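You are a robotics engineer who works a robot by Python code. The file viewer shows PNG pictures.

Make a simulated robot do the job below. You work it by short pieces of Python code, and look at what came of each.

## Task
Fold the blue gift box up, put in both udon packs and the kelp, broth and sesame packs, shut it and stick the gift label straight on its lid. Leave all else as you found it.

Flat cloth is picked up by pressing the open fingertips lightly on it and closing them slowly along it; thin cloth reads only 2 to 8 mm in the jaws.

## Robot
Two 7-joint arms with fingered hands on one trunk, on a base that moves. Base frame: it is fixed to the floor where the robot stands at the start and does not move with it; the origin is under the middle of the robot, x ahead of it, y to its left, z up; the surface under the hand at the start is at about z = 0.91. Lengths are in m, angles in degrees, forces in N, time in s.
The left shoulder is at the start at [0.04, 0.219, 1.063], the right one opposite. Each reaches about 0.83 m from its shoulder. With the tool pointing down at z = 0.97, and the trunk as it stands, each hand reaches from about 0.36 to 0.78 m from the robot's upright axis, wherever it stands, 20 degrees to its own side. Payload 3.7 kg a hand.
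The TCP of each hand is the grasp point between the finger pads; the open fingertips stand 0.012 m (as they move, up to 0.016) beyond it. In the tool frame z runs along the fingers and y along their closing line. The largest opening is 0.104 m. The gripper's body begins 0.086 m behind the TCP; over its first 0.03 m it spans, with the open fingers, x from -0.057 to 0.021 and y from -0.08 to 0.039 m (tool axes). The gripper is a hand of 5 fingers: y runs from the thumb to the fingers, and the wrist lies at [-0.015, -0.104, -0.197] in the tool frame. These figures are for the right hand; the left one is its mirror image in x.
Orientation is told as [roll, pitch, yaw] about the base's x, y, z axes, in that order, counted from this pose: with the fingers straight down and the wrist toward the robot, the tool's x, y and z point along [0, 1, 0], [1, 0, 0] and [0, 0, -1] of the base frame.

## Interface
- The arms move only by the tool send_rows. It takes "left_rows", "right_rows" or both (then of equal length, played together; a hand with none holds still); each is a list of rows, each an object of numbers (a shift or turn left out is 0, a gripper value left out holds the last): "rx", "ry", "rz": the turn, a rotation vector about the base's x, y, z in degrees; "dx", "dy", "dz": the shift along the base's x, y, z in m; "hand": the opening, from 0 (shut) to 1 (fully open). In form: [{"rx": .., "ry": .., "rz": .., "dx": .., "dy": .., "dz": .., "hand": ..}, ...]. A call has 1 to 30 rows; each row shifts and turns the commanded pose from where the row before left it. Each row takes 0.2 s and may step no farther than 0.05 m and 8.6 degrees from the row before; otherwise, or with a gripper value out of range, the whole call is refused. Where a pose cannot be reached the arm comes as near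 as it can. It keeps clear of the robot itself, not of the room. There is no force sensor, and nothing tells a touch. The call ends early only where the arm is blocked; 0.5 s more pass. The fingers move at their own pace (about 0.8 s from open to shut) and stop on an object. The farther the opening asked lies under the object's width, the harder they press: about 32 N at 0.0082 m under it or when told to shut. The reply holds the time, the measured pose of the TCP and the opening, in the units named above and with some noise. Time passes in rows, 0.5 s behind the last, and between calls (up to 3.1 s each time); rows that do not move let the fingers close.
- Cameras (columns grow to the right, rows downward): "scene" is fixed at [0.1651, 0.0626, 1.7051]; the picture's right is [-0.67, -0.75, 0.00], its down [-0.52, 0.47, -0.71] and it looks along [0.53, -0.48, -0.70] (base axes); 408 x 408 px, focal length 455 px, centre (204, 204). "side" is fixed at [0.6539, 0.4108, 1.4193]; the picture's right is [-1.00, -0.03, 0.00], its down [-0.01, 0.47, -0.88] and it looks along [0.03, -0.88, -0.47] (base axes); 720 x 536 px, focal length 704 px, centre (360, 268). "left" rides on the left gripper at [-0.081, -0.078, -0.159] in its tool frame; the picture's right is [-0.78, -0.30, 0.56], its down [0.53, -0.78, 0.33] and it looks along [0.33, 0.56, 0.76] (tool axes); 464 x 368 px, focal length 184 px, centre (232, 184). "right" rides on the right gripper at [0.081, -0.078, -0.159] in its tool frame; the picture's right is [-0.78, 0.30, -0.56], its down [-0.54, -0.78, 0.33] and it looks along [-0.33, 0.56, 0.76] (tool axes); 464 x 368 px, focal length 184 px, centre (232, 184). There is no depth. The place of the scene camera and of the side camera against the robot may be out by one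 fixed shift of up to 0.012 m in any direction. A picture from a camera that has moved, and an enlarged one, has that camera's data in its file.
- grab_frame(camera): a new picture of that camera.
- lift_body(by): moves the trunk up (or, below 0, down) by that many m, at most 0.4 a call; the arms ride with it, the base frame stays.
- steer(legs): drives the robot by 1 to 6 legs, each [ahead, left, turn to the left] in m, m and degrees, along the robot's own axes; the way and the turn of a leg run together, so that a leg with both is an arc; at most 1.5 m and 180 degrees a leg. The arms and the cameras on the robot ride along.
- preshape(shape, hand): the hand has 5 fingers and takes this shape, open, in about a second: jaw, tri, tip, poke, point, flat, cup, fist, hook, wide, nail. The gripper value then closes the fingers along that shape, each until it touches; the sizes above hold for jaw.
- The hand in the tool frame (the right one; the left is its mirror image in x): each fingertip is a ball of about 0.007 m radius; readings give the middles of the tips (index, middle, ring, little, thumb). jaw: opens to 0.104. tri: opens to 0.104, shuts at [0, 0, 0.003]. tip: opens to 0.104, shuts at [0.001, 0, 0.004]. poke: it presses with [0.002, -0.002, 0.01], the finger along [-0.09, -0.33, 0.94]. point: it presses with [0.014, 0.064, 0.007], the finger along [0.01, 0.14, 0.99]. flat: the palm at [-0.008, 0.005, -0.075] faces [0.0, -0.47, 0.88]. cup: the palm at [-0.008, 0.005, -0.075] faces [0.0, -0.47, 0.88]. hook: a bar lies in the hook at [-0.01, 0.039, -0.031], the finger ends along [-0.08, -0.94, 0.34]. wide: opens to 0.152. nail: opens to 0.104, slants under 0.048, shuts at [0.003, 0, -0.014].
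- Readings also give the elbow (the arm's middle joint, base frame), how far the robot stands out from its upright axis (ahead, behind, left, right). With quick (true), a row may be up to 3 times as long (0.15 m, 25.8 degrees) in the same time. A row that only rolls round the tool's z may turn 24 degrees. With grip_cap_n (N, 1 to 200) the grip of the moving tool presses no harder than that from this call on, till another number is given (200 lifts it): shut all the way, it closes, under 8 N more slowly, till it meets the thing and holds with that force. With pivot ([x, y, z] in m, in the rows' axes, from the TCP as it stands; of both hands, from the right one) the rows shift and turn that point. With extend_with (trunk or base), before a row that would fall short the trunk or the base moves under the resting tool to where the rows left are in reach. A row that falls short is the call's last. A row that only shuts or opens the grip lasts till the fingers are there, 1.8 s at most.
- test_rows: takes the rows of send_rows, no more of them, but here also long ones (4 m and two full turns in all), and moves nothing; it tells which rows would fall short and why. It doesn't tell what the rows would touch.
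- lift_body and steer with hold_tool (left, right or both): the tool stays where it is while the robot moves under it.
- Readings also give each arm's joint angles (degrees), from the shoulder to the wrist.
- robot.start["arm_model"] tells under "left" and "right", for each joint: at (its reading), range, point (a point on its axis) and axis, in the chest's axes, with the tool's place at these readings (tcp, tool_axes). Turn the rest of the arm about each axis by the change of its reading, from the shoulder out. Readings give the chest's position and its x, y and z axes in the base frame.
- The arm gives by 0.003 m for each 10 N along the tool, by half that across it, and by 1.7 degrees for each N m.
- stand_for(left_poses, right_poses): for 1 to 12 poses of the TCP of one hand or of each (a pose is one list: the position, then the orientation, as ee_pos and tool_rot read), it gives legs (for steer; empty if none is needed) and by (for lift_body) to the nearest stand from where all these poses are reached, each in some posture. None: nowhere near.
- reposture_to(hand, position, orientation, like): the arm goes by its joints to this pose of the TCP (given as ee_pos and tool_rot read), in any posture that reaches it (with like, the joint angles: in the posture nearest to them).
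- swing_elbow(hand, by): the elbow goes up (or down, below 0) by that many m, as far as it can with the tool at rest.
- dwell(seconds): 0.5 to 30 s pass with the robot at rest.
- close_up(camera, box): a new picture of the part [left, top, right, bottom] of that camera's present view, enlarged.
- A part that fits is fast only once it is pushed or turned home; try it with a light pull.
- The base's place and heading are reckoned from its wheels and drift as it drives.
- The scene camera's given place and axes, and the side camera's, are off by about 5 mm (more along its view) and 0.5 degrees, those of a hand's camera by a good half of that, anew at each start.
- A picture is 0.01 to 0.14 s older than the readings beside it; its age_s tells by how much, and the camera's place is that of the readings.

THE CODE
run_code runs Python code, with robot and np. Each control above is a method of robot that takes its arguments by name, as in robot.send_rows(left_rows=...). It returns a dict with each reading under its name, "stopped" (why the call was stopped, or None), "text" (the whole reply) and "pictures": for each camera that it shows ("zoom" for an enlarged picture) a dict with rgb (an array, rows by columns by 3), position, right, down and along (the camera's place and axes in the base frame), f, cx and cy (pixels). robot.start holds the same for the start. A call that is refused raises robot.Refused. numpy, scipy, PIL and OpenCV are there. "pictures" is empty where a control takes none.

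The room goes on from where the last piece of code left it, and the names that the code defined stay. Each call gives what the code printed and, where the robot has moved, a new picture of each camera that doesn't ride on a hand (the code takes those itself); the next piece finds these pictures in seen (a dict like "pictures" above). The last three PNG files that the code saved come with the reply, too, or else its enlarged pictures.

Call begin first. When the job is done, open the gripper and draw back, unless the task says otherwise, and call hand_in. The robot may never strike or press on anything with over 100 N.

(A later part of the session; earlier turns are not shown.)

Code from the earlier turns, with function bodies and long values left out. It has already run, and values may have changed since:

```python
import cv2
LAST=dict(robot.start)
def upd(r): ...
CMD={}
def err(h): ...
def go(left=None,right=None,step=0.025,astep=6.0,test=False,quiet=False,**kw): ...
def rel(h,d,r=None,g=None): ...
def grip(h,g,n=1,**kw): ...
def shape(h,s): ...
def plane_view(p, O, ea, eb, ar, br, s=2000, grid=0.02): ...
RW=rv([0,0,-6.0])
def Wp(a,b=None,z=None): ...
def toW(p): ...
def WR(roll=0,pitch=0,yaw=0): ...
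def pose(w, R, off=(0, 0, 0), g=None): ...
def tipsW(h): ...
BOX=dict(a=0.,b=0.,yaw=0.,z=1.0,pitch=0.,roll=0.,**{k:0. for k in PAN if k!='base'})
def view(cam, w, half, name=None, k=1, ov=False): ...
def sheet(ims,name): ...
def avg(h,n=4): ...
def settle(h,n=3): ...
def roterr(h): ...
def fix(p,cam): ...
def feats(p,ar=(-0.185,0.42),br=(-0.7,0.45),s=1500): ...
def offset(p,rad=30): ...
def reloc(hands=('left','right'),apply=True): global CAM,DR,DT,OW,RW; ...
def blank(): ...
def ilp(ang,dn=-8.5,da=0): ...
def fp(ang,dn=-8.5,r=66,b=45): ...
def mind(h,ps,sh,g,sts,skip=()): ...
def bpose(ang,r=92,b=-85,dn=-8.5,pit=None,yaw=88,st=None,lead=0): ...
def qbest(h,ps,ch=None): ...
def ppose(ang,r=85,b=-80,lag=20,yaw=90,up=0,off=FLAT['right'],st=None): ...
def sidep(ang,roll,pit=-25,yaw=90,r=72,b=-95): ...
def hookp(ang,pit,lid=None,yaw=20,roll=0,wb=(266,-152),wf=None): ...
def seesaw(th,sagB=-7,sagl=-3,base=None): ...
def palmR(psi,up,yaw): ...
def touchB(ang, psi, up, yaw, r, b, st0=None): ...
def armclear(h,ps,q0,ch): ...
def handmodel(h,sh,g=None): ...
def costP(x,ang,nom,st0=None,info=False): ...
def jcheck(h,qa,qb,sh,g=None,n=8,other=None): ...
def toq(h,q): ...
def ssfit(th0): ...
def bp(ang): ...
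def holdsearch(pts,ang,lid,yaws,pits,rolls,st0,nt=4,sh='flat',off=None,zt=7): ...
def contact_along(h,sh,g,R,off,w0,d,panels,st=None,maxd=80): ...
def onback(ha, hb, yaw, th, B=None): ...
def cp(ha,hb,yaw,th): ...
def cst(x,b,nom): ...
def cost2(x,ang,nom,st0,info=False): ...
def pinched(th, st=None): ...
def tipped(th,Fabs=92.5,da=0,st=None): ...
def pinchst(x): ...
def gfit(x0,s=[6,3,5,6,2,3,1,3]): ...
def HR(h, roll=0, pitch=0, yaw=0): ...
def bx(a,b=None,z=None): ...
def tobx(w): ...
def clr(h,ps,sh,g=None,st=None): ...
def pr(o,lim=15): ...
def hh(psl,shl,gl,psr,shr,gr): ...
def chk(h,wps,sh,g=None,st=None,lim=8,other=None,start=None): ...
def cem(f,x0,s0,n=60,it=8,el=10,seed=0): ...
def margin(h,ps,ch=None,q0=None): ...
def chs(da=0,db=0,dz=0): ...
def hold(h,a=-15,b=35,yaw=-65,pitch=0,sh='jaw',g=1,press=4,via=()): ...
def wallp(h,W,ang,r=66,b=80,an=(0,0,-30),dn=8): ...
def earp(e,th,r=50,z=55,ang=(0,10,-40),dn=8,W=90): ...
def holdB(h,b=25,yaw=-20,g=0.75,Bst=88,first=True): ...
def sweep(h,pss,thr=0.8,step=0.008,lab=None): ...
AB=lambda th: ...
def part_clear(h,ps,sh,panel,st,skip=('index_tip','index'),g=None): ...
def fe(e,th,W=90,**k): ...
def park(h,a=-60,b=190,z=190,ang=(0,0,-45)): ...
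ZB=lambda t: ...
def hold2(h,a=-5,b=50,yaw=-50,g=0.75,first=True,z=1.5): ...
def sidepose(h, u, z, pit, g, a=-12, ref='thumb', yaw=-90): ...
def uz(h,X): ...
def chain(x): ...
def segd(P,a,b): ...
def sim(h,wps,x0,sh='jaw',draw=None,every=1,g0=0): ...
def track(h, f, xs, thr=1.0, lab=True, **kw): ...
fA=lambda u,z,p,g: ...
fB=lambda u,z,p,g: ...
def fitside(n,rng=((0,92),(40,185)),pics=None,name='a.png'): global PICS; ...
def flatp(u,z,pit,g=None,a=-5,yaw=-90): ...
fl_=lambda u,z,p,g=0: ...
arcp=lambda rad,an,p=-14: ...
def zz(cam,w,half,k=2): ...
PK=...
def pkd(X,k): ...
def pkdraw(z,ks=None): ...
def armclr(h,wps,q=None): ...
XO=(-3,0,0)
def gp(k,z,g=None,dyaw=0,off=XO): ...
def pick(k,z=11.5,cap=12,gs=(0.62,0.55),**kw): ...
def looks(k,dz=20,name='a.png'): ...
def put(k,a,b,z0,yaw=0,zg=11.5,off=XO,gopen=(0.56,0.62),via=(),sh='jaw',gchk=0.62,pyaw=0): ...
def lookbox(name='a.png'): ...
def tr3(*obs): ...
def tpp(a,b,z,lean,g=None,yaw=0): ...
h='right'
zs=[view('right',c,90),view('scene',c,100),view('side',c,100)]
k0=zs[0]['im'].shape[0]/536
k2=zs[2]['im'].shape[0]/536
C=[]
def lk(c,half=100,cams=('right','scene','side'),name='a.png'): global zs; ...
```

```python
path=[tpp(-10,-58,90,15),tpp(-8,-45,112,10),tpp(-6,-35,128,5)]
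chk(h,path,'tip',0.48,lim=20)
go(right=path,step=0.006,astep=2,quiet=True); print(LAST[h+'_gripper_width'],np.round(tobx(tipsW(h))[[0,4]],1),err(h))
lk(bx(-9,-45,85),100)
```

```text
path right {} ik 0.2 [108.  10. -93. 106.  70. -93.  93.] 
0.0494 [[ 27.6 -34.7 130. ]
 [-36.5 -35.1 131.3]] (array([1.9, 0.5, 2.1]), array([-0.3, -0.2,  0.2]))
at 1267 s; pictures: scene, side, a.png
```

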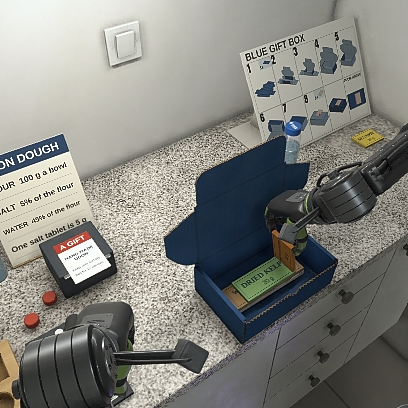

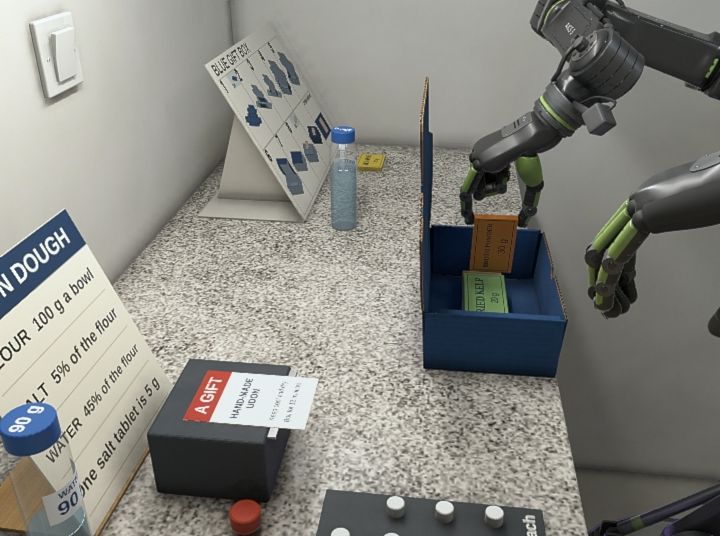

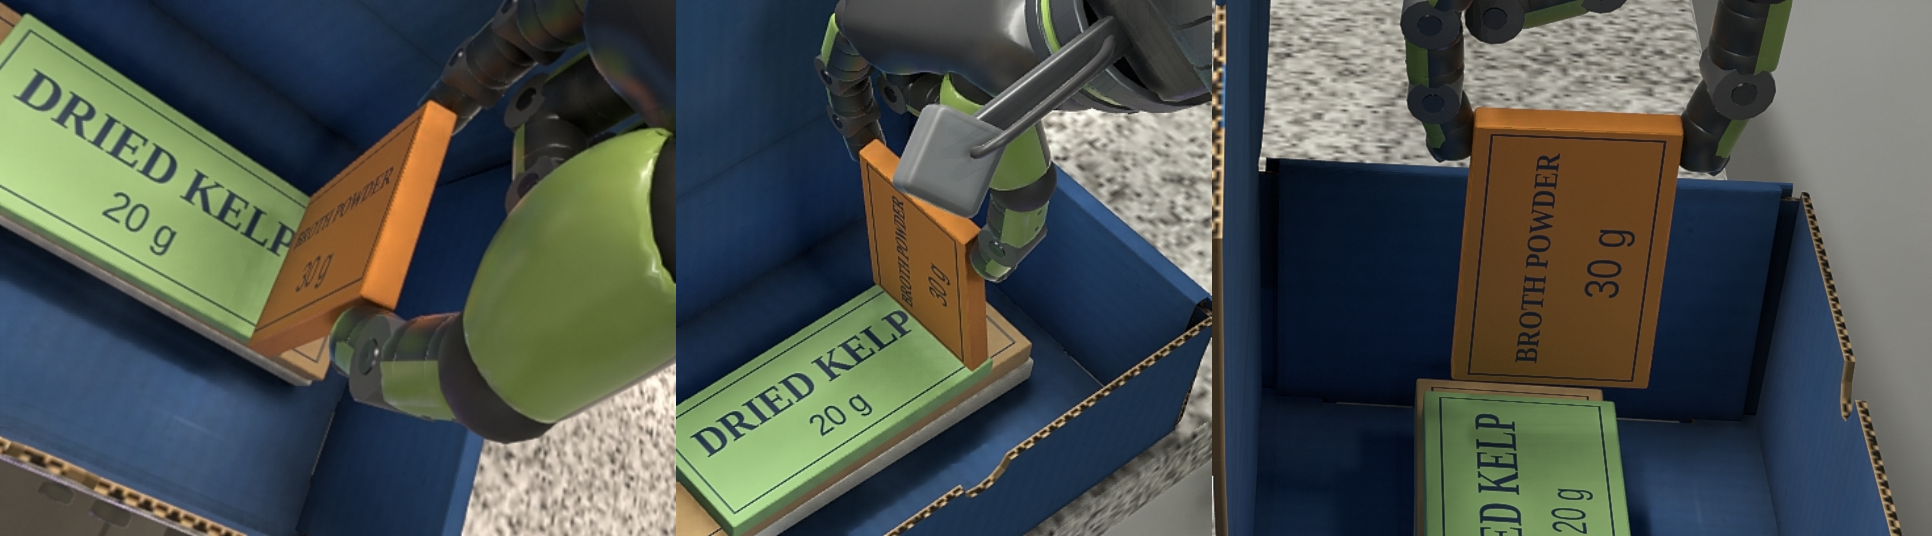

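```python
path=[tpp(-2,-5,132,-10),tpp(0,35,130,-30)]
chk(h,path,'tip',0.48,lim=25); print(armclr(h,path))
go(right=path,step=0.008,astep=3,quiet=True); print(LAST[h+'_gripper_width'],np.round(tobx(tipsW(h))[[0,4]],1),err(h))
lk(bx(0,40,85),100)
```

```text
path right {} ik 0.0 [ 95.  18. -86. 113.  54. -71. 111.] 
{}
0.0494 [[ 34.2  36.2 129. ]
 [-29.9  35.2 130.3]] (array([ 2.6,  1.2, -0.4]), array([-0.1,  0.1, -0.1]))
at 1270 s; pictures: scene, side, a.png
```

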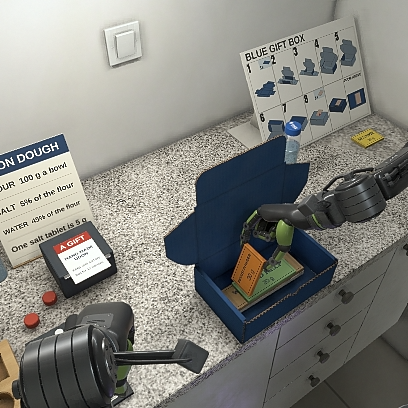

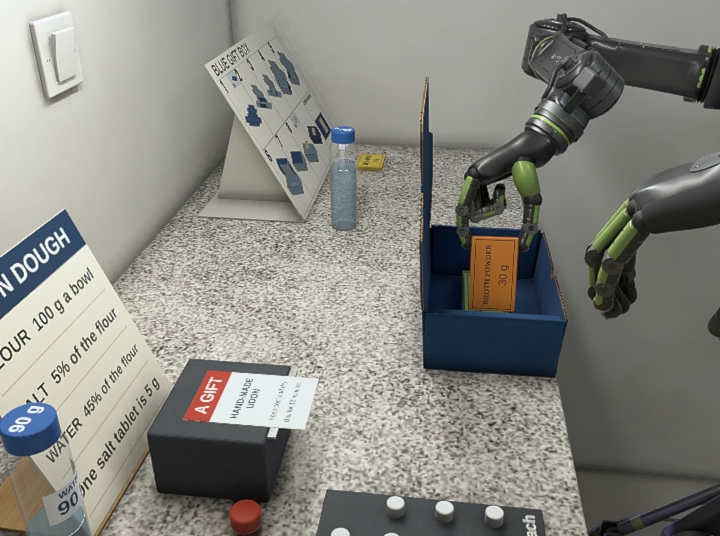

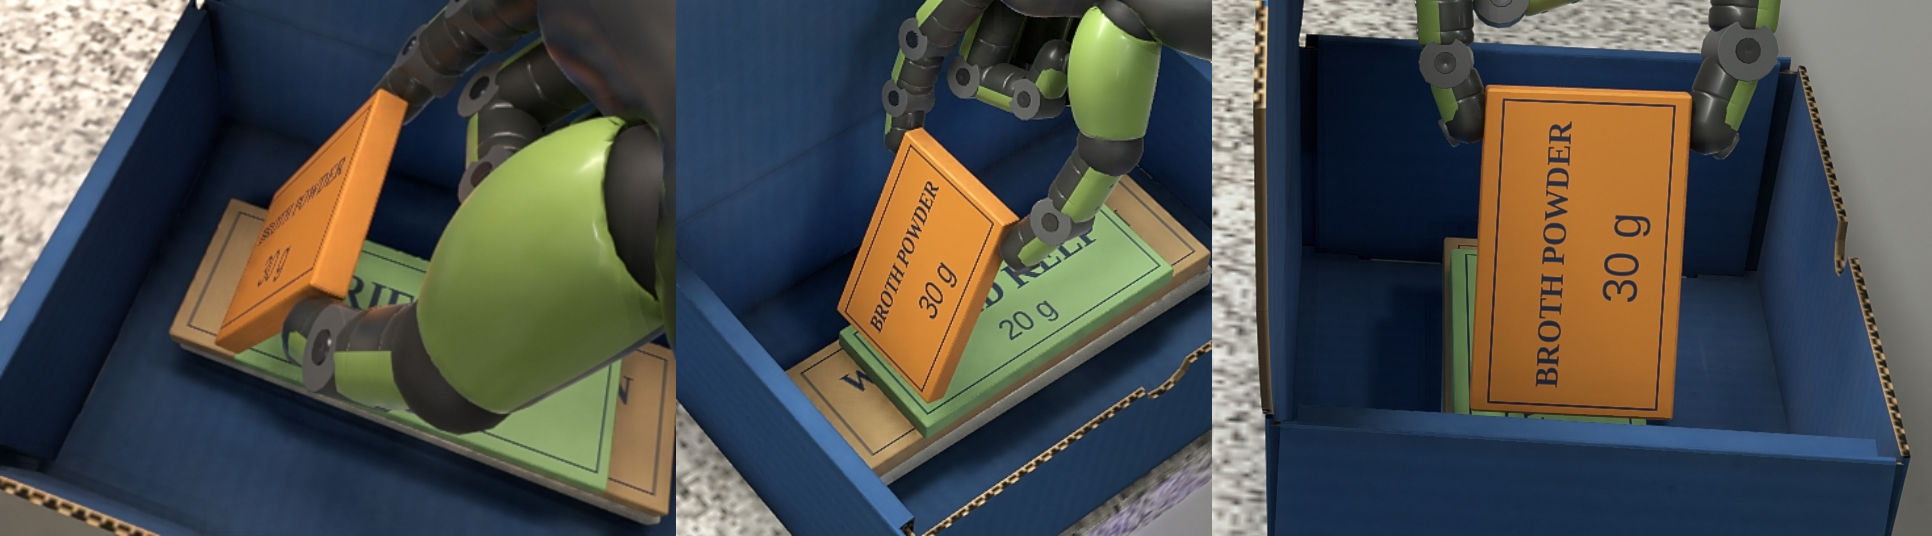

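```python
def t3(i,p,j,q):
    ki=zs[i]['im'].shape[0]/536; kj=zs[j]['im'].shape[0]/536
    w,e=tr3((zs[i],p[0]*ki,p[1]*ki),(zs[j],q[0]*kj,q[1]*kj)); return np.round(tobx(w),1),round(e,1)
for p,q in [((162,305),(258,410)),((250,398),(459,418)),((230,133),(275,90)),((327,232),(478,97))]: print(t3(1,p,2,q))
print(t3(0,(217,343),2,(459,418)),t3(0,(312,285),2,(478,97)),t3(0,(378,90),2,(275,90)))
```

```text
(array([26.5, 68.3, 54.8]), np.float64(0.4))
(array([-27.5,  69.3,  56.9]), np.float64(0.6))
(array([ 27.1,  40.5, 138.6]), np.float64(0.1))
(array([-27.6,  41.5, 139.2]), np.float64(0.8))
(array([-26.7,  69.5,  56.7]), np.float64(1.4)) (array([-25.7,  40.7, 140.2]), np.float64(1.0)) (array([ 27.9,  41.7, 139.8]), np.float64(0.7))
at 1270 s; pictures: none, as the robot has not moved
```

```python
print(np.round(tobx(toW(CMD[h][0])),1))
# foot (underside edge) relative to commanded grip point (35,130): (+26.4,-76.6) in cam frame
Rr=79.0; fb,fz=58.5,36.5   # foot in the command frame
def arcp(th):
    t=np.radians(th); return tpp(1,fb-Rr*np.sin(t),fz+Rr*np.cos(t),np.interp(th,[17,60,87],[-30,-30,-24]))
path=[arcp(t) for t in (17,25,35,45,55,65,75,82,86)]
chk(h,path,'tip',0.48,lim=25); print(armclr(h,path))
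go(right=arcp(17),step=0.004,quiet=True); print(err(h),LAST[h+'_gripper_width'])
grip(h,0,1,grip_cap_n=5)
go(right=[arcp(t) for t in (21,25,30,35,40,45)],step=0.004,quiet=True); print(err(h),LAST[h+'_gripper_width'])
lk(bx(0,20,65),110)
```

```text
[  0.   32.4 132.5]
path right {'FR': (24, 'little'), 'BR': (19, 'little'), 'R': (18, 'palm'), 'SR': (13, 'palm'), 'IR': (13, 'palm'), 'packs': (-1, 'index_tip')} ik 0.2 [ 88.  25. -95. 118.  45. -69. 110.] 
{}
(array([ 2.5,  2.5, -0.5]), array([-0.1,  0.1, -0.1])) 0.0494
(array([ 0.8,  0.9, -0.8]), array([-0.1,  0. , -0.1])) 0.0475
at 1275 s; pictures: scene, side, a.png
```

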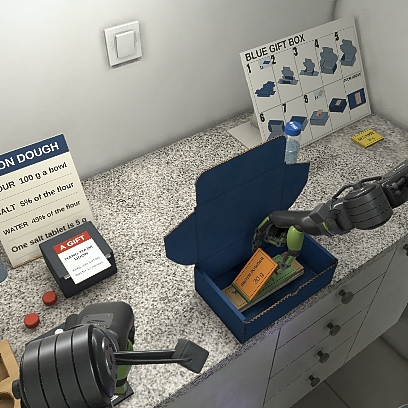

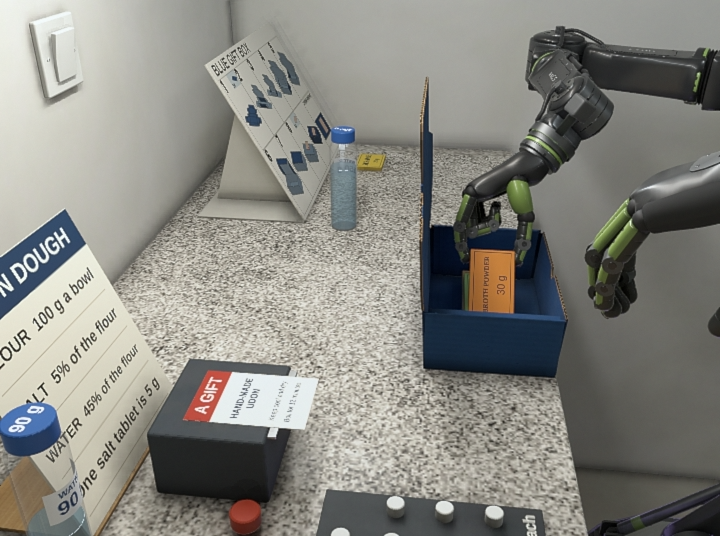

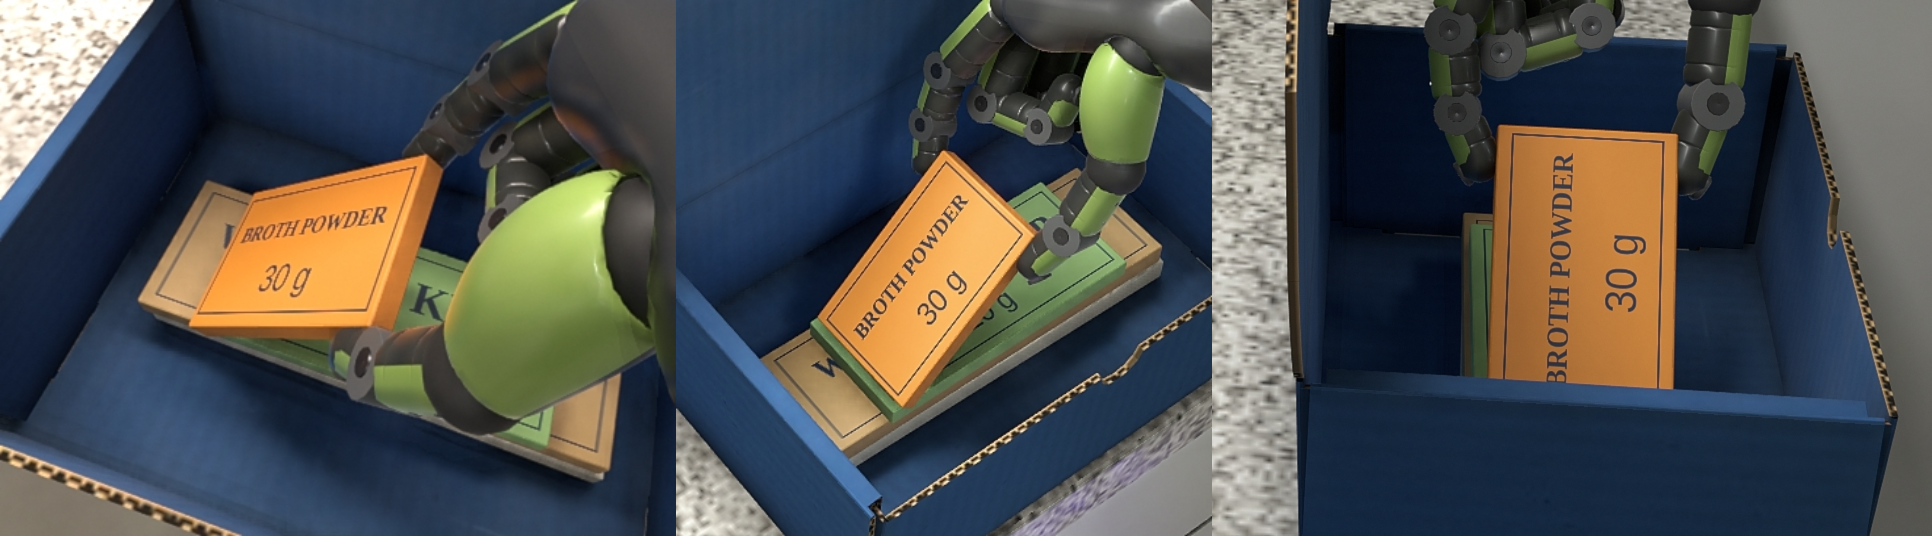

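```python
go(right=[arcp(t) for t in (52,60,68,75,81,86)],step=0.006,quiet=True); print(err(h),LAST[h+'_gripper_width'],np.round(tobx(tipsW(h))[[0,4]],1))
grip(h,0.56,2); grip(h,0.64,2)
go(right=[rel(h,[0,0,0.015]),tpp(-5,-20,100,-10),tpp(-20,-40,160,0)],step=0.015,quiet=True)
lk(bx(0,0,35),130)
```

```text
(array([ 2.7,  2.1, -0.5]), array([-0.2, -0.2, -0.1])) 0.0454 [[ 32.7 -16.9  41.3]
 [-25.6 -18.8  40.9]]
at 1282 s; pictures: scene, side, a.png
```

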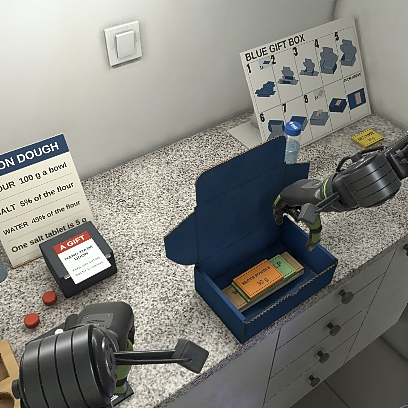

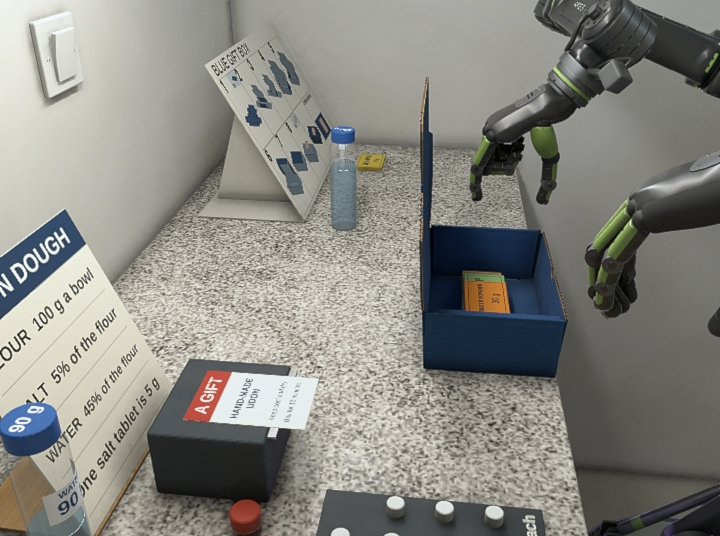

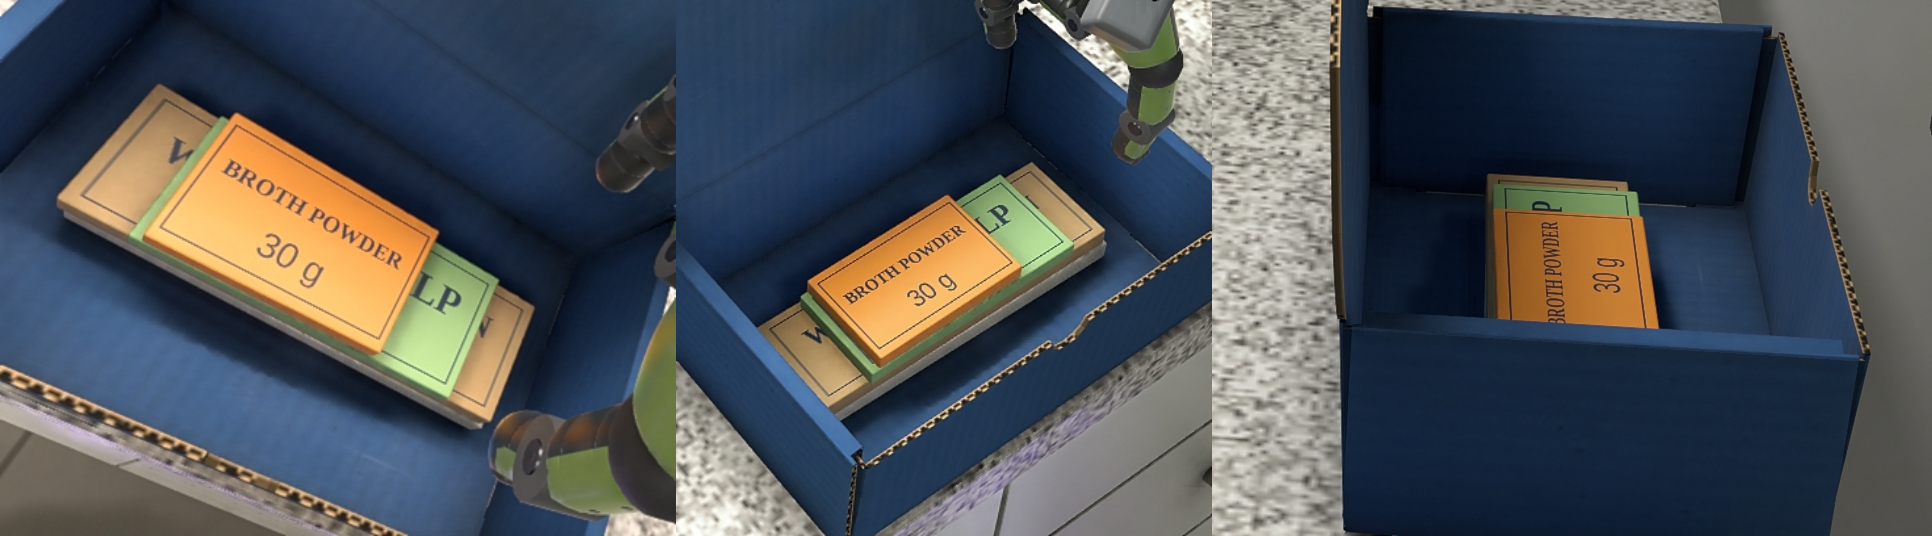

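```python
for p,q in [((236,114),(132,277)),((438,231),(274,195)),((379,353),(345,265)),((142,233),(206,357))]: print(t3(0,p,1,q))
w=bx(1,20,0); PK['broth']=[w[0],w[1],0.7,88,54,34]
go(right=pose(bx(-45,-120,200),WR(0,0,10)),quiet=True)
shape(h,'jaw'); grip(h,0.7,2,grip_cap_n=10)
path=[pose([-110,-400,200],WR(0,0,10)),pose([-60,-560,170],WR(0,0,5)),gp('sesame',90)]
chk(h,path,'jaw',0.7,lim=40); print(armclr(h,path))
```

```text
(array([29. , 61.5, 44.9]), np.float64(0.4))
(array([ 27.9, -26.1,  45.7]), np.float64(1.8))
(array([-23.3, -27.9,  40.8]), np.float64(0.7))
(array([-25. ,  61.9,  44.2]), np.float64(1.4))
path right {'wall': (30, 'wrist')} ik 0.2 [ 91.  45. -84.  34.  93. -59. -15.] 
{'wall': 31}
at 1286 s; pictures: scene, side
```

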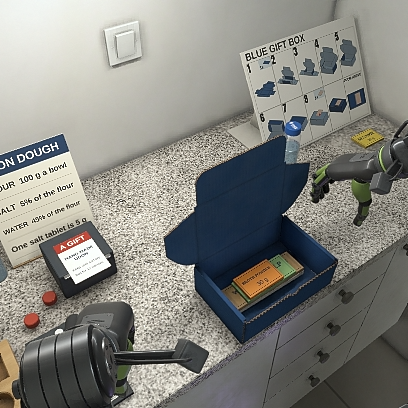

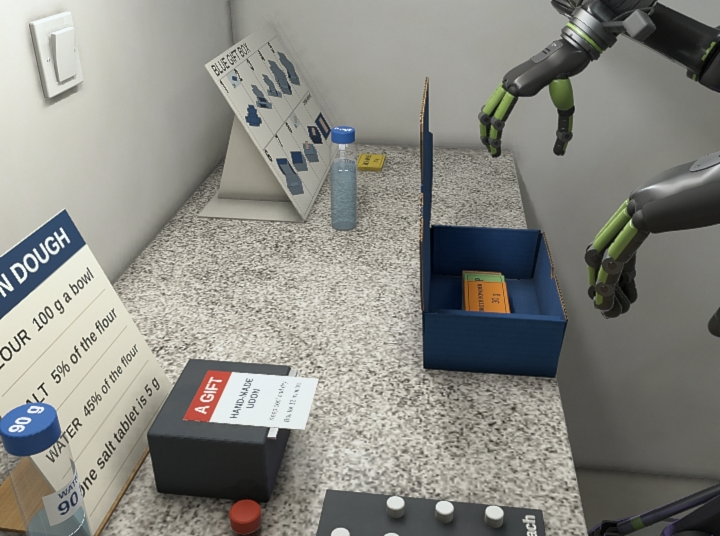

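```python
for p in path[:2]+[pose([40,-590,130],WR(0,0,0))]:
    go(right=p,quiet=True,step=0.02); print(err(h),'elbow',np.round(toW(np.array(LAST['right_elbow']))),LAST['right_joint angles'])
z=view('right',[110,-603,5],110)
im=plane_view(z,Wp(0,0,8.5),RW[:,0],RW[:,1],(0.05,0.17),(-0.67,-0.54),s=5000,grid=0.01)
sheet([cv2.resize(pkdraw(z,['sesame']),None,fx=1.5,fy=1.5),im],'a.png')
```

```text
(array([ 3. ,  2.4, -0.9]), array([ 0. , -0.4, -0.2])) elbow [-405. -616.  287.] [104.5, 73.1, -77.5, 117.8, 84.8, -80.6, 35.4]
(array([ 0.9,  2.2, -0.3]), array([-0.1, -0.2, -0.1])) elbow [-436. -630.  274.] [101.2, 79.4, -82.2, 93.3, 87.6, -71.9, 8.8]
(array([ 1. ,  0.7, -0.2]), array([-0.1, -0.1,  0. ])) elbow [-354. -593.  268.] [94.8, 63.2, -82.5, 66.3, 85.6, -64.5, 2.4]
at 1294 s; pictures: scene, side, a.png
```

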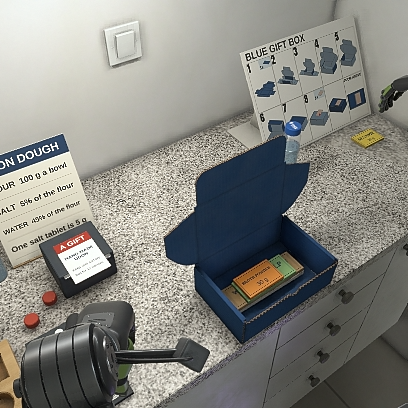

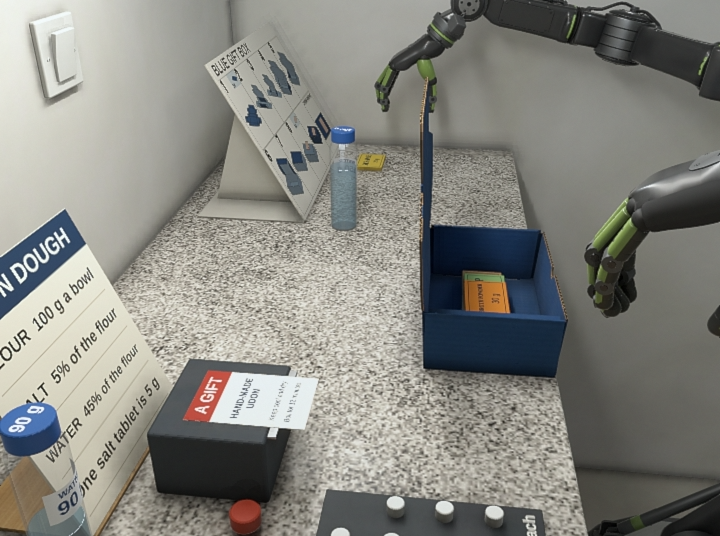

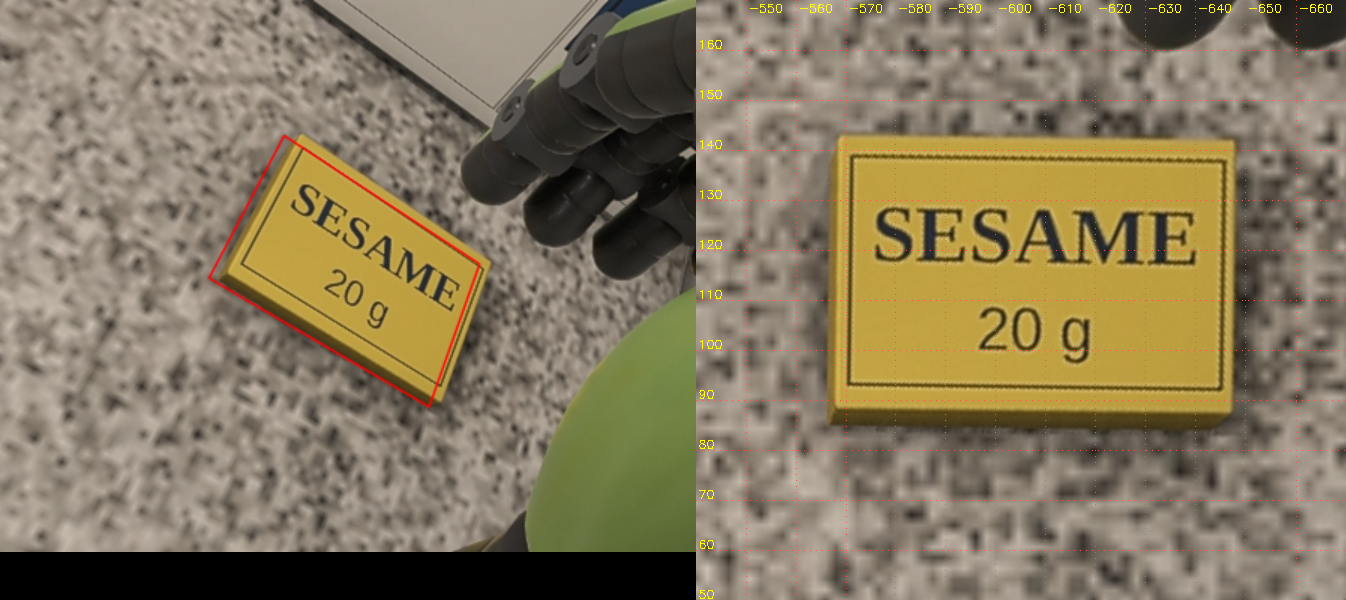

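```python
PK['sesame']=[116,-608.5,-0.8,79,54,0]
path=[gp('sesame',70),gp('sesame',35)]
chk(h,path,'jaw',0.7,lim=40); print(armclr(h,path))
go(right=path,quiet=True,step=0.015); settle(h,4); go(right=path[-1],quiet=True); print(err(h))
for g in (0.5,0.56,0.7):
    grip(h,g,2); T=np.mean([ (upd(robot.dwell(seconds=0.5)),tipsW(h))[1] for _ in range(2)],0); print(g,np.round(T,1).tolist(),LAST['right_fingertips'])
lk([116,-608,15],90,cams=('right','side'))
```

```text
path right {'counter': (24, 'index_tip'), 'card': (24, 'middle'), 'packs': (19, 'middle_tip'), 'wall': (26, 'wrist')} ik 0.2 [ 85.  42. -80.  27.  93. -54. -19.] 
{'wall': 51}
(array([-0.8,  0.3, -0.8]), array([ 0. ,  0.3, -0.1]))
0.5 [[149.8, -599.6, 29.7], [148.2, -616.3, 30.2], [148.5, -632.6, 34.4], [151.5, -646.8, 46.1], [81.2, -604.3, 31.2]] [[0.006, 0.0341, 0.0044], [-0.0107, 0.0328, 0.0039], [-0.027, 0.0333, -0.0003], [-0.0412, 0.0364, -0.012], [0.0003, -0.0344, 0.0033]]
0.56 [[150.7, -600.0, 30.2], [152.4, -616.5, 30.4], [151.8, -632.2, 34.2], [153.7, -647.8, 45.3], [78.7, -604.5, 31.1]] [[0.0056, 0.035, 0.0039], [-0.0108, 0.037, 0.0037], [-0.0265, 0.0366, -0.0001], [-0.0421, 0.0387, -0.0112], [0.0, -0.0369, 0.0034]]
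0.7 [[157.7, -600.0, 30.2], [158.1, -616.3, 30.5], [159.5, -632.6, 34.7], [159.8, -649.0, 46.7], [70.2, -604.6, 31.2]] [[0.0057, 0.042, 0.0039], [-0.0106, 0.0427, 0.0036], [-0.0268, 0.0443, -0.0006], [-0.0432, 0.0448, -0.0126], [-0.0002, -0.0454, 0.0033]]
at 1305 s; pictures: scene, side, a.png
```

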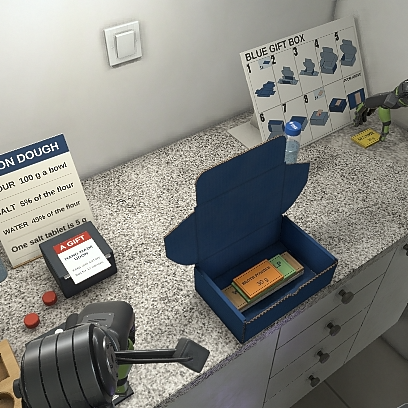

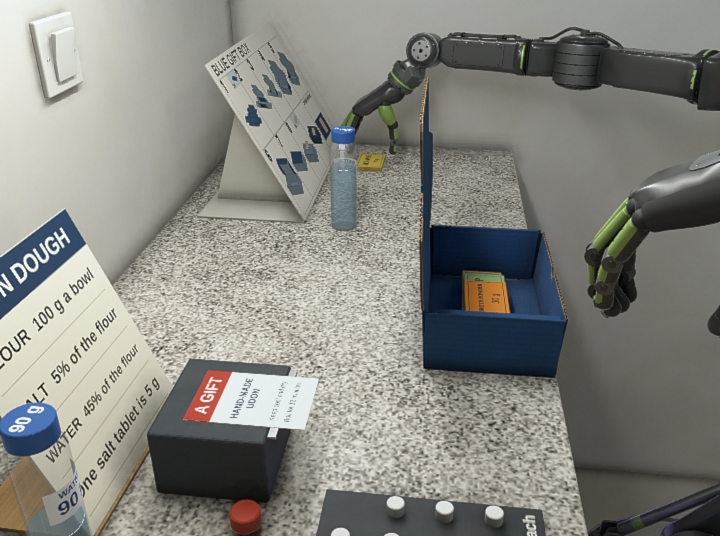

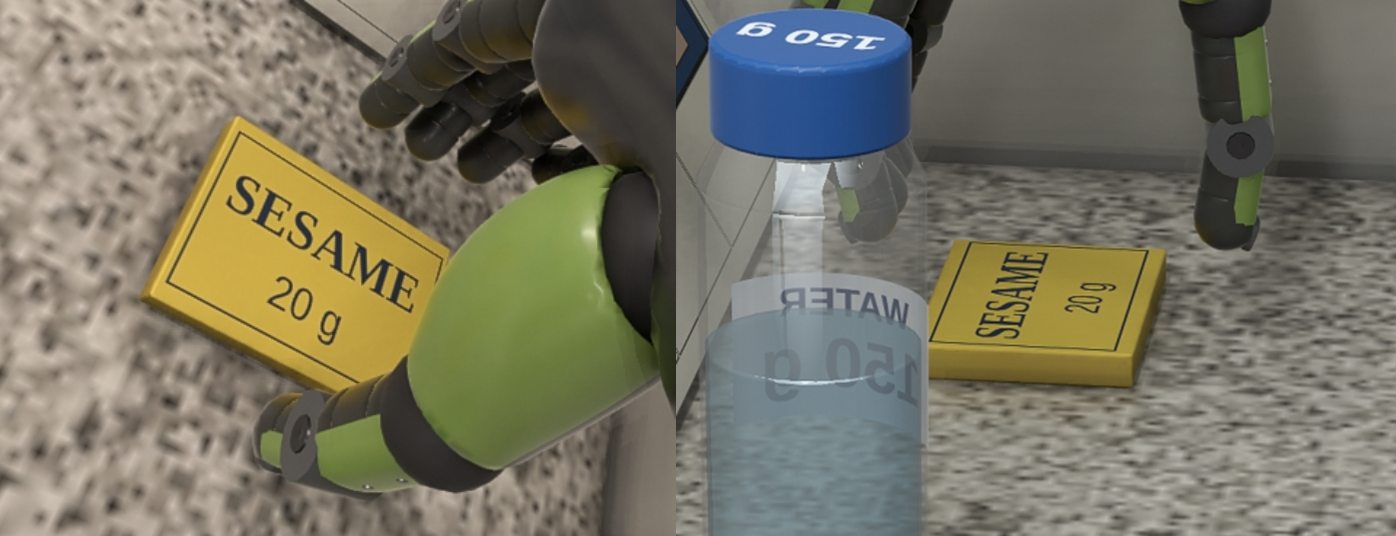

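```python
go(right=pose([90,-606,100],WR(0,0,-0.8)),quiet=True)
shape(h,'tri'); grip(h,0.68,2); print(np.round(tipsW(h),1).tolist())
def gs(z,da=0): return pose([117+da,-608.5,z],WR(0,-0.8,-0.8),XO)
go(right=[gs(60),gs(22)],quiet=True,step=0.015); settle(h,5); go(right=gs(16),quiet=True)
for z in (14,12.5,11.5,10.5,9.5,8.5):
    go(right=gs(z),quiet=True); p=avg(h,3); print(z,np.round((p-CMD[h][0])*1000,1),np.round(roterr(h),2),np.round(tipsW(h)[[0,1,4],2],1))
lk([116,-608,10],70,cams=('right','side'))
```

```text
[[131.3, -597.1, 94.4], [130.4, -614.3, 94.5], [80.1, -629.9, 152.8], [78.5, -641.0, 161.3], [46.1, -604.3, 96.5]]
14 [-0.9  1.7  0.5] [ 0.39 -0.15 -0.17] [10.8 10.8 11.1]
12.5 [-0.4  0.7 -0.1] [ 0.39 -0.15 -0.17] [8.6 8.6 8.9]
11.5 [-3.   0.9  0.8] [ 0.39 -0.15 -0.17] [8.5 8.5 8.8]
10.5 [-2.2  0.7  0.6] [ 0.51  0.04 -0.07] [7.2 7.1 7.4]
9.5 [-2.1  0.6  1.6] [ 0.29 -0.13  0.03] [7.7 7.7 7.2]
8.5 [-2.   2.1  2.2] [ 0.42  0.15 -0.07] [7.8 7.3 6.3]
at 1327 s; pictures: scene, side, a.png
```

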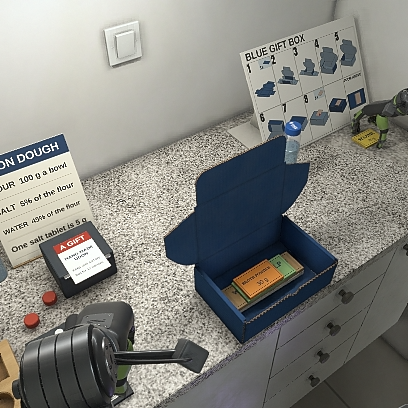

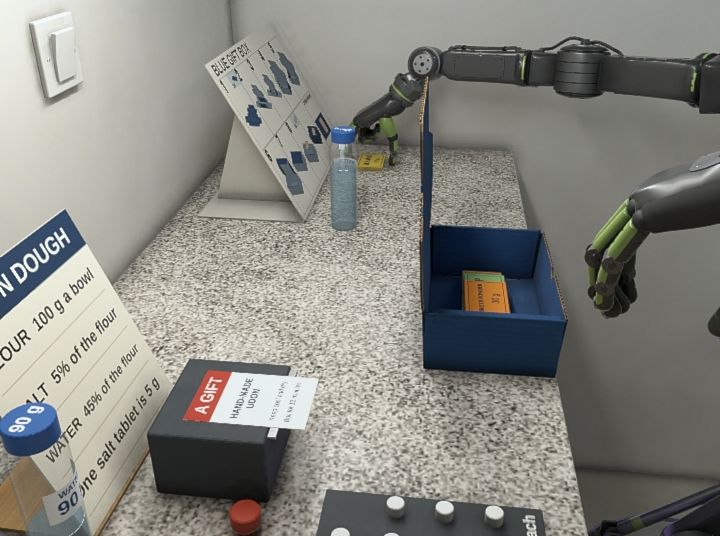

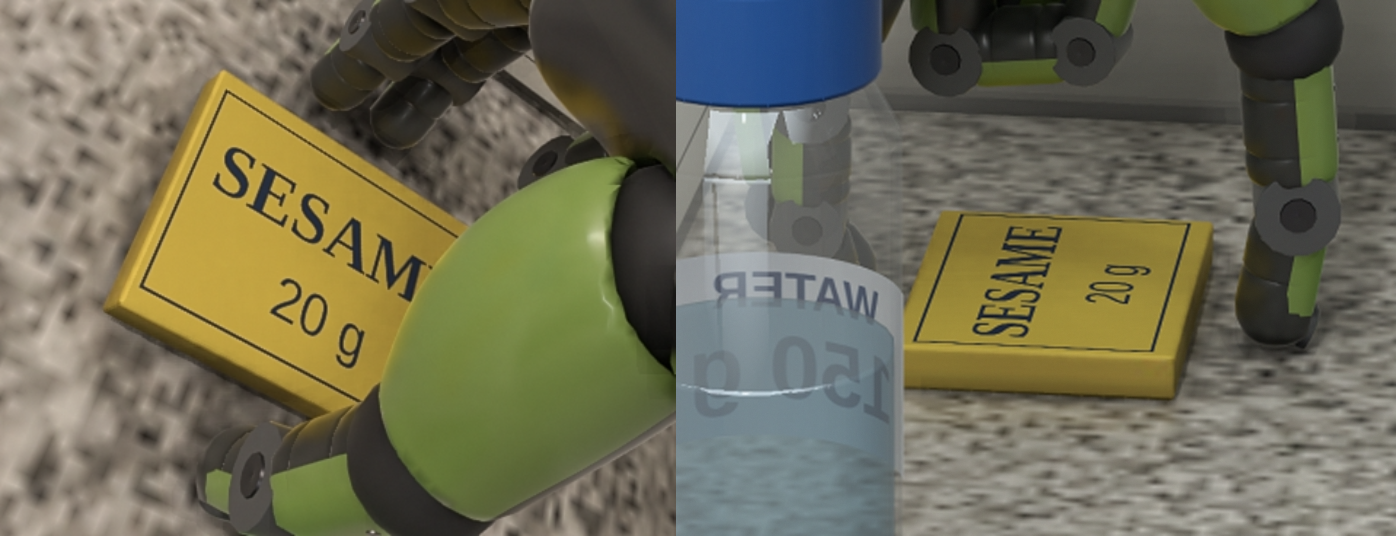

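```python
go(right=gs(9.7),quiet=True)
for g in (0.6,0.54): grip(h,g,1,grip_cap_n=10)
grip(h,0,3,grip_cap_n=10); print('shut',LAST[h+'_gripper_width'],err(h),np.round(tipsW(h)[[0,1,4]],1).tolist())
go(right=gs(22),quiet=True,step=0.004); print('up',LAST[h+'_gripper_width'],err(h),np.round(tipsW(h)[[0,1,4]],1).tolist())
lk([116,-608,15],70,cams=('right','side'))
for i in range(3): upd(robot.dwell(seconds=1)); print(LAST[h+'_gripper_width'])
z1=zs; lk([116,-608,15],70,cams=('right','side'),name='b.png')
```

```text
shut 0.0498 (array([-3.9,  1.9,  2.4]), array([ 0.4,  0.1, -0.1])) [[144.4, -596.0, 8.9], [145.5, -613.2, 8.2], [80.2, -604.0, 8.3]]
up 0.0491 (array([-1.7, -0.4, -0.6]), array([ 0.4, -0.1, -0.1])) [[147.4, -597.7, 17.9], [148.0, -615.3, 17.7], [82.5, -607.6, 17.4]]
0.0491
0.0492
0.0492
at 1335 s; pictures: scene, side, a.png, b.png
```

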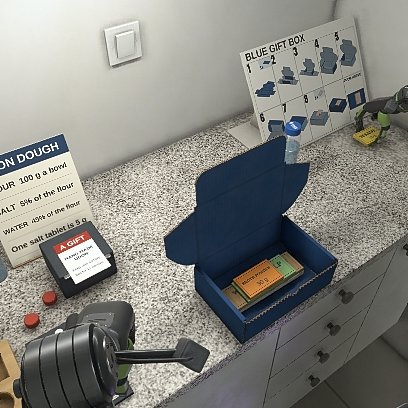

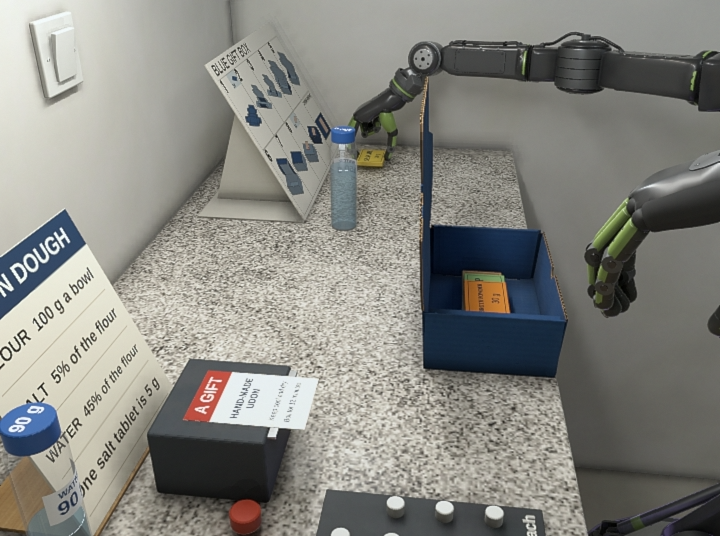

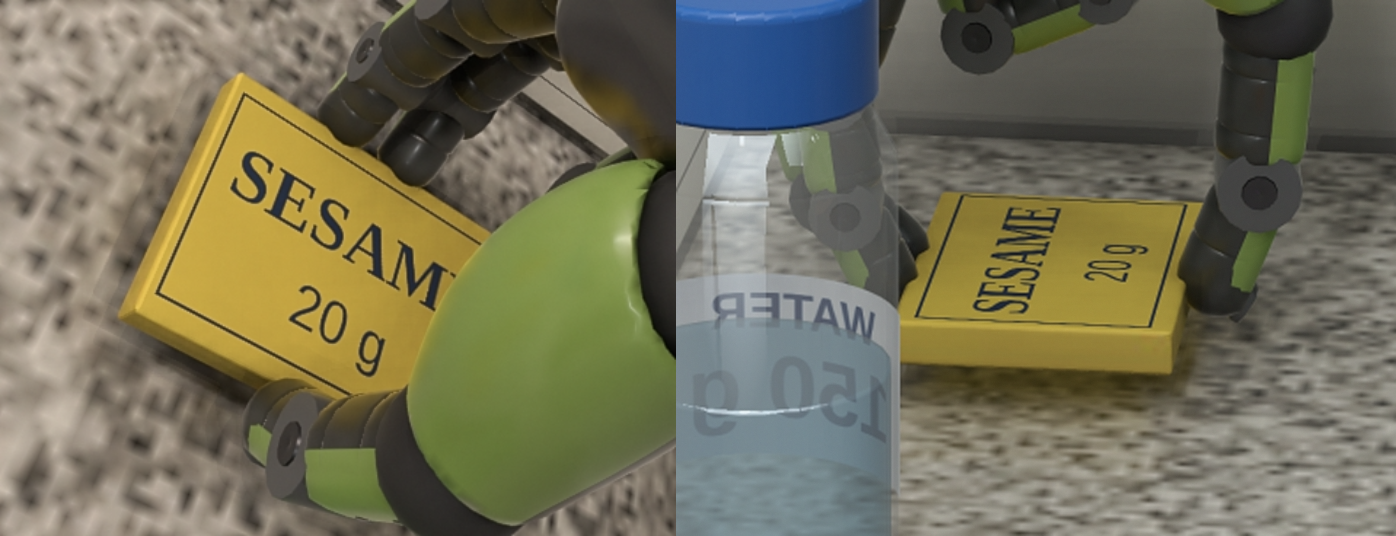

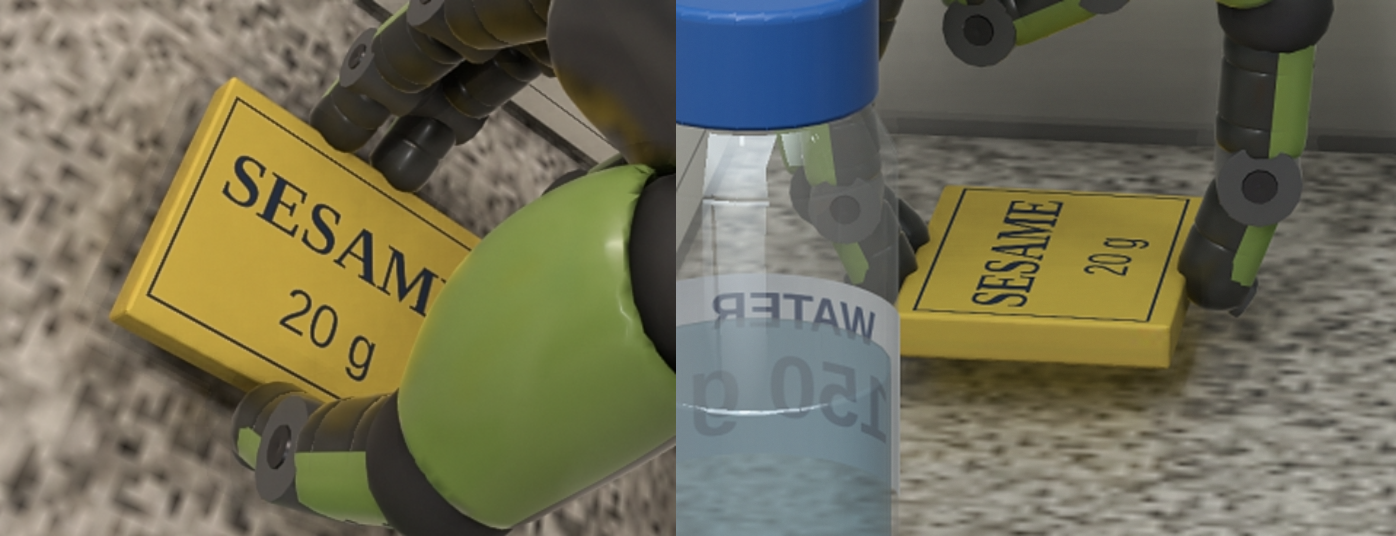

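```python
PK['sesame'][5]=-500
def sp(a,b,z,yaw=-0.8): return pose([a,b,z],WR(0,-0.8,yaw),XO)
def spb(a,b,z): return pose(bx(a,b,z),WR(0,-0.8,BOX['yaw']),XO)
p1=[sp(90,-585,26),sp(10,-490,26),sp(-60,-350,26),sp(-90,-240,26,0.7)]
p2=[sp(-95,-215,70,0.7),spb(0,-170,108),spb(0,-90,106),spb(1,-20,100),spb(2,10,72)]
chk(h,p1+p2,'tri',0.48,lim=25); print(armclr(h,p1+p2))
go(right=p1,quiet=True,step=0.014); w=LAST[h+'_gripper_width']; print(w,err(h))
if w>0.048:
    go(right=p2,quiet=True,step=0.014); print(LAST[h+'_gripper_width'],err(h),np.round(tobx(tipsW(h))[[0,1,4]],1).tolist())
    lk(bx(0,10,50),110)
else: lk([-90,-240,20],100)
```

```text
path right {'FR': (21, 'thumb_tip'), 'BR': (19, 'index_tip'), 'lid': (22, 'middle'), 'WR': (23, 'middle'), 'R': (16, 'thumb_tip'), 'SR': (16, 'thumb_tip'), 'IR': (16, 'thumb_tip'), 'counter': (12, 'thumb_tip'), 'packs': (16, 'thumb_tip')} ik 0.2 [ 92.   3. -89. 101.  55. -94.  95.] 
{'wall': 53}
0.0497 (array([-0.9, -0.5, -0.1]), array([ 0.1, -0.1,  0.3]))
0.0493 (array([-1.3, -0.3, -1.1]), array([ 0.3, -0.2,  0.3])) [[32.6, 21.6, 67.4], [32.6, 3.6, 66.9], [-31.9, 12.5, 67.4]]
at 1348 s; pictures: scene, side, a.png
```

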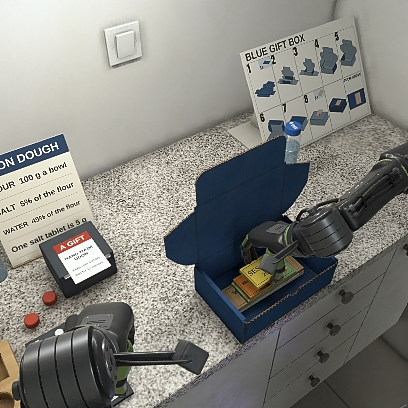

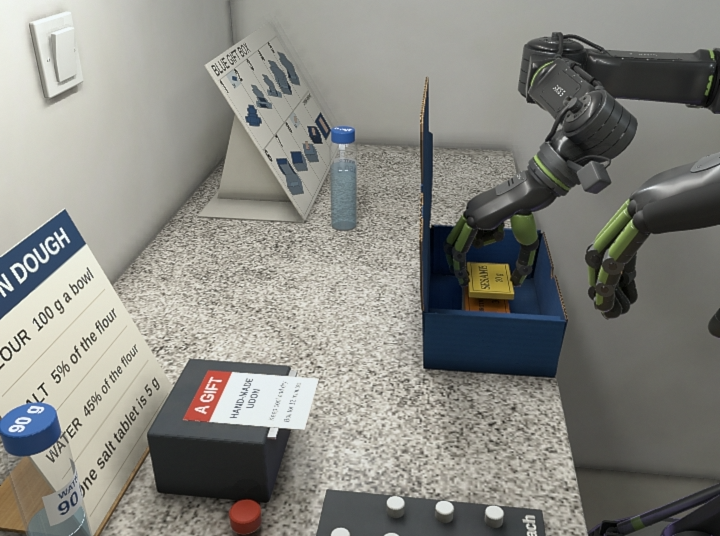

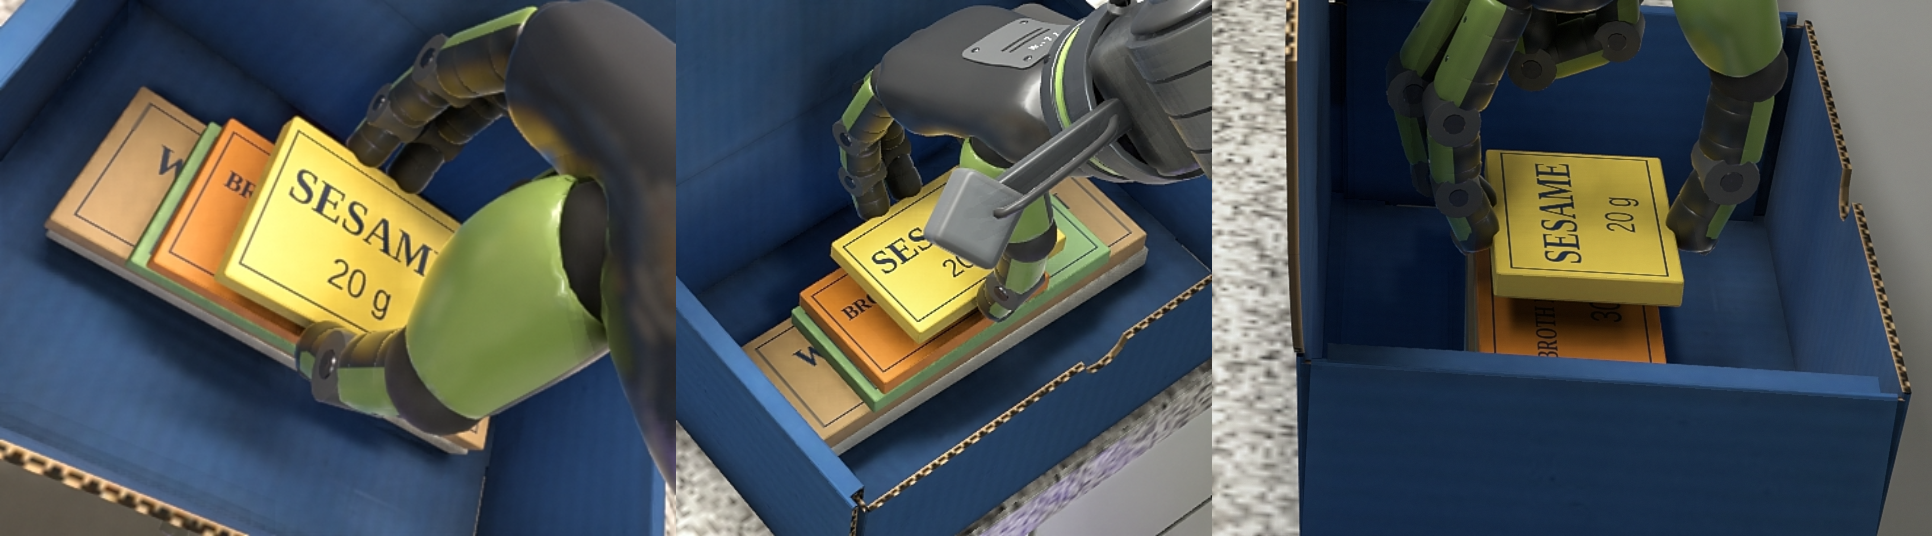

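```python
go(right=[spb(4,14,64),spb(4,14,56.3)],quiet=True,step=0.004); print(err(h),LAST[h+'_gripper_width'])
grip(h,0.55,2); grip(h,0.63,2)
go(right=[spb(4,14,72),spb(-2,0,110),spb(-20,-40,165)],quiet=True,step=0.015)
w=bx(2,14,0); PK['sesame']=[w[0],w[1],0.7,79,54,43]
lk(bx(0,0,35),130)
```

```text
(array([ 1. , -0.2, -0.4]), array([ 0.3, -0.2,  0.4])) 0.0493
at 1354 s; pictures: scene, side, a.png
```

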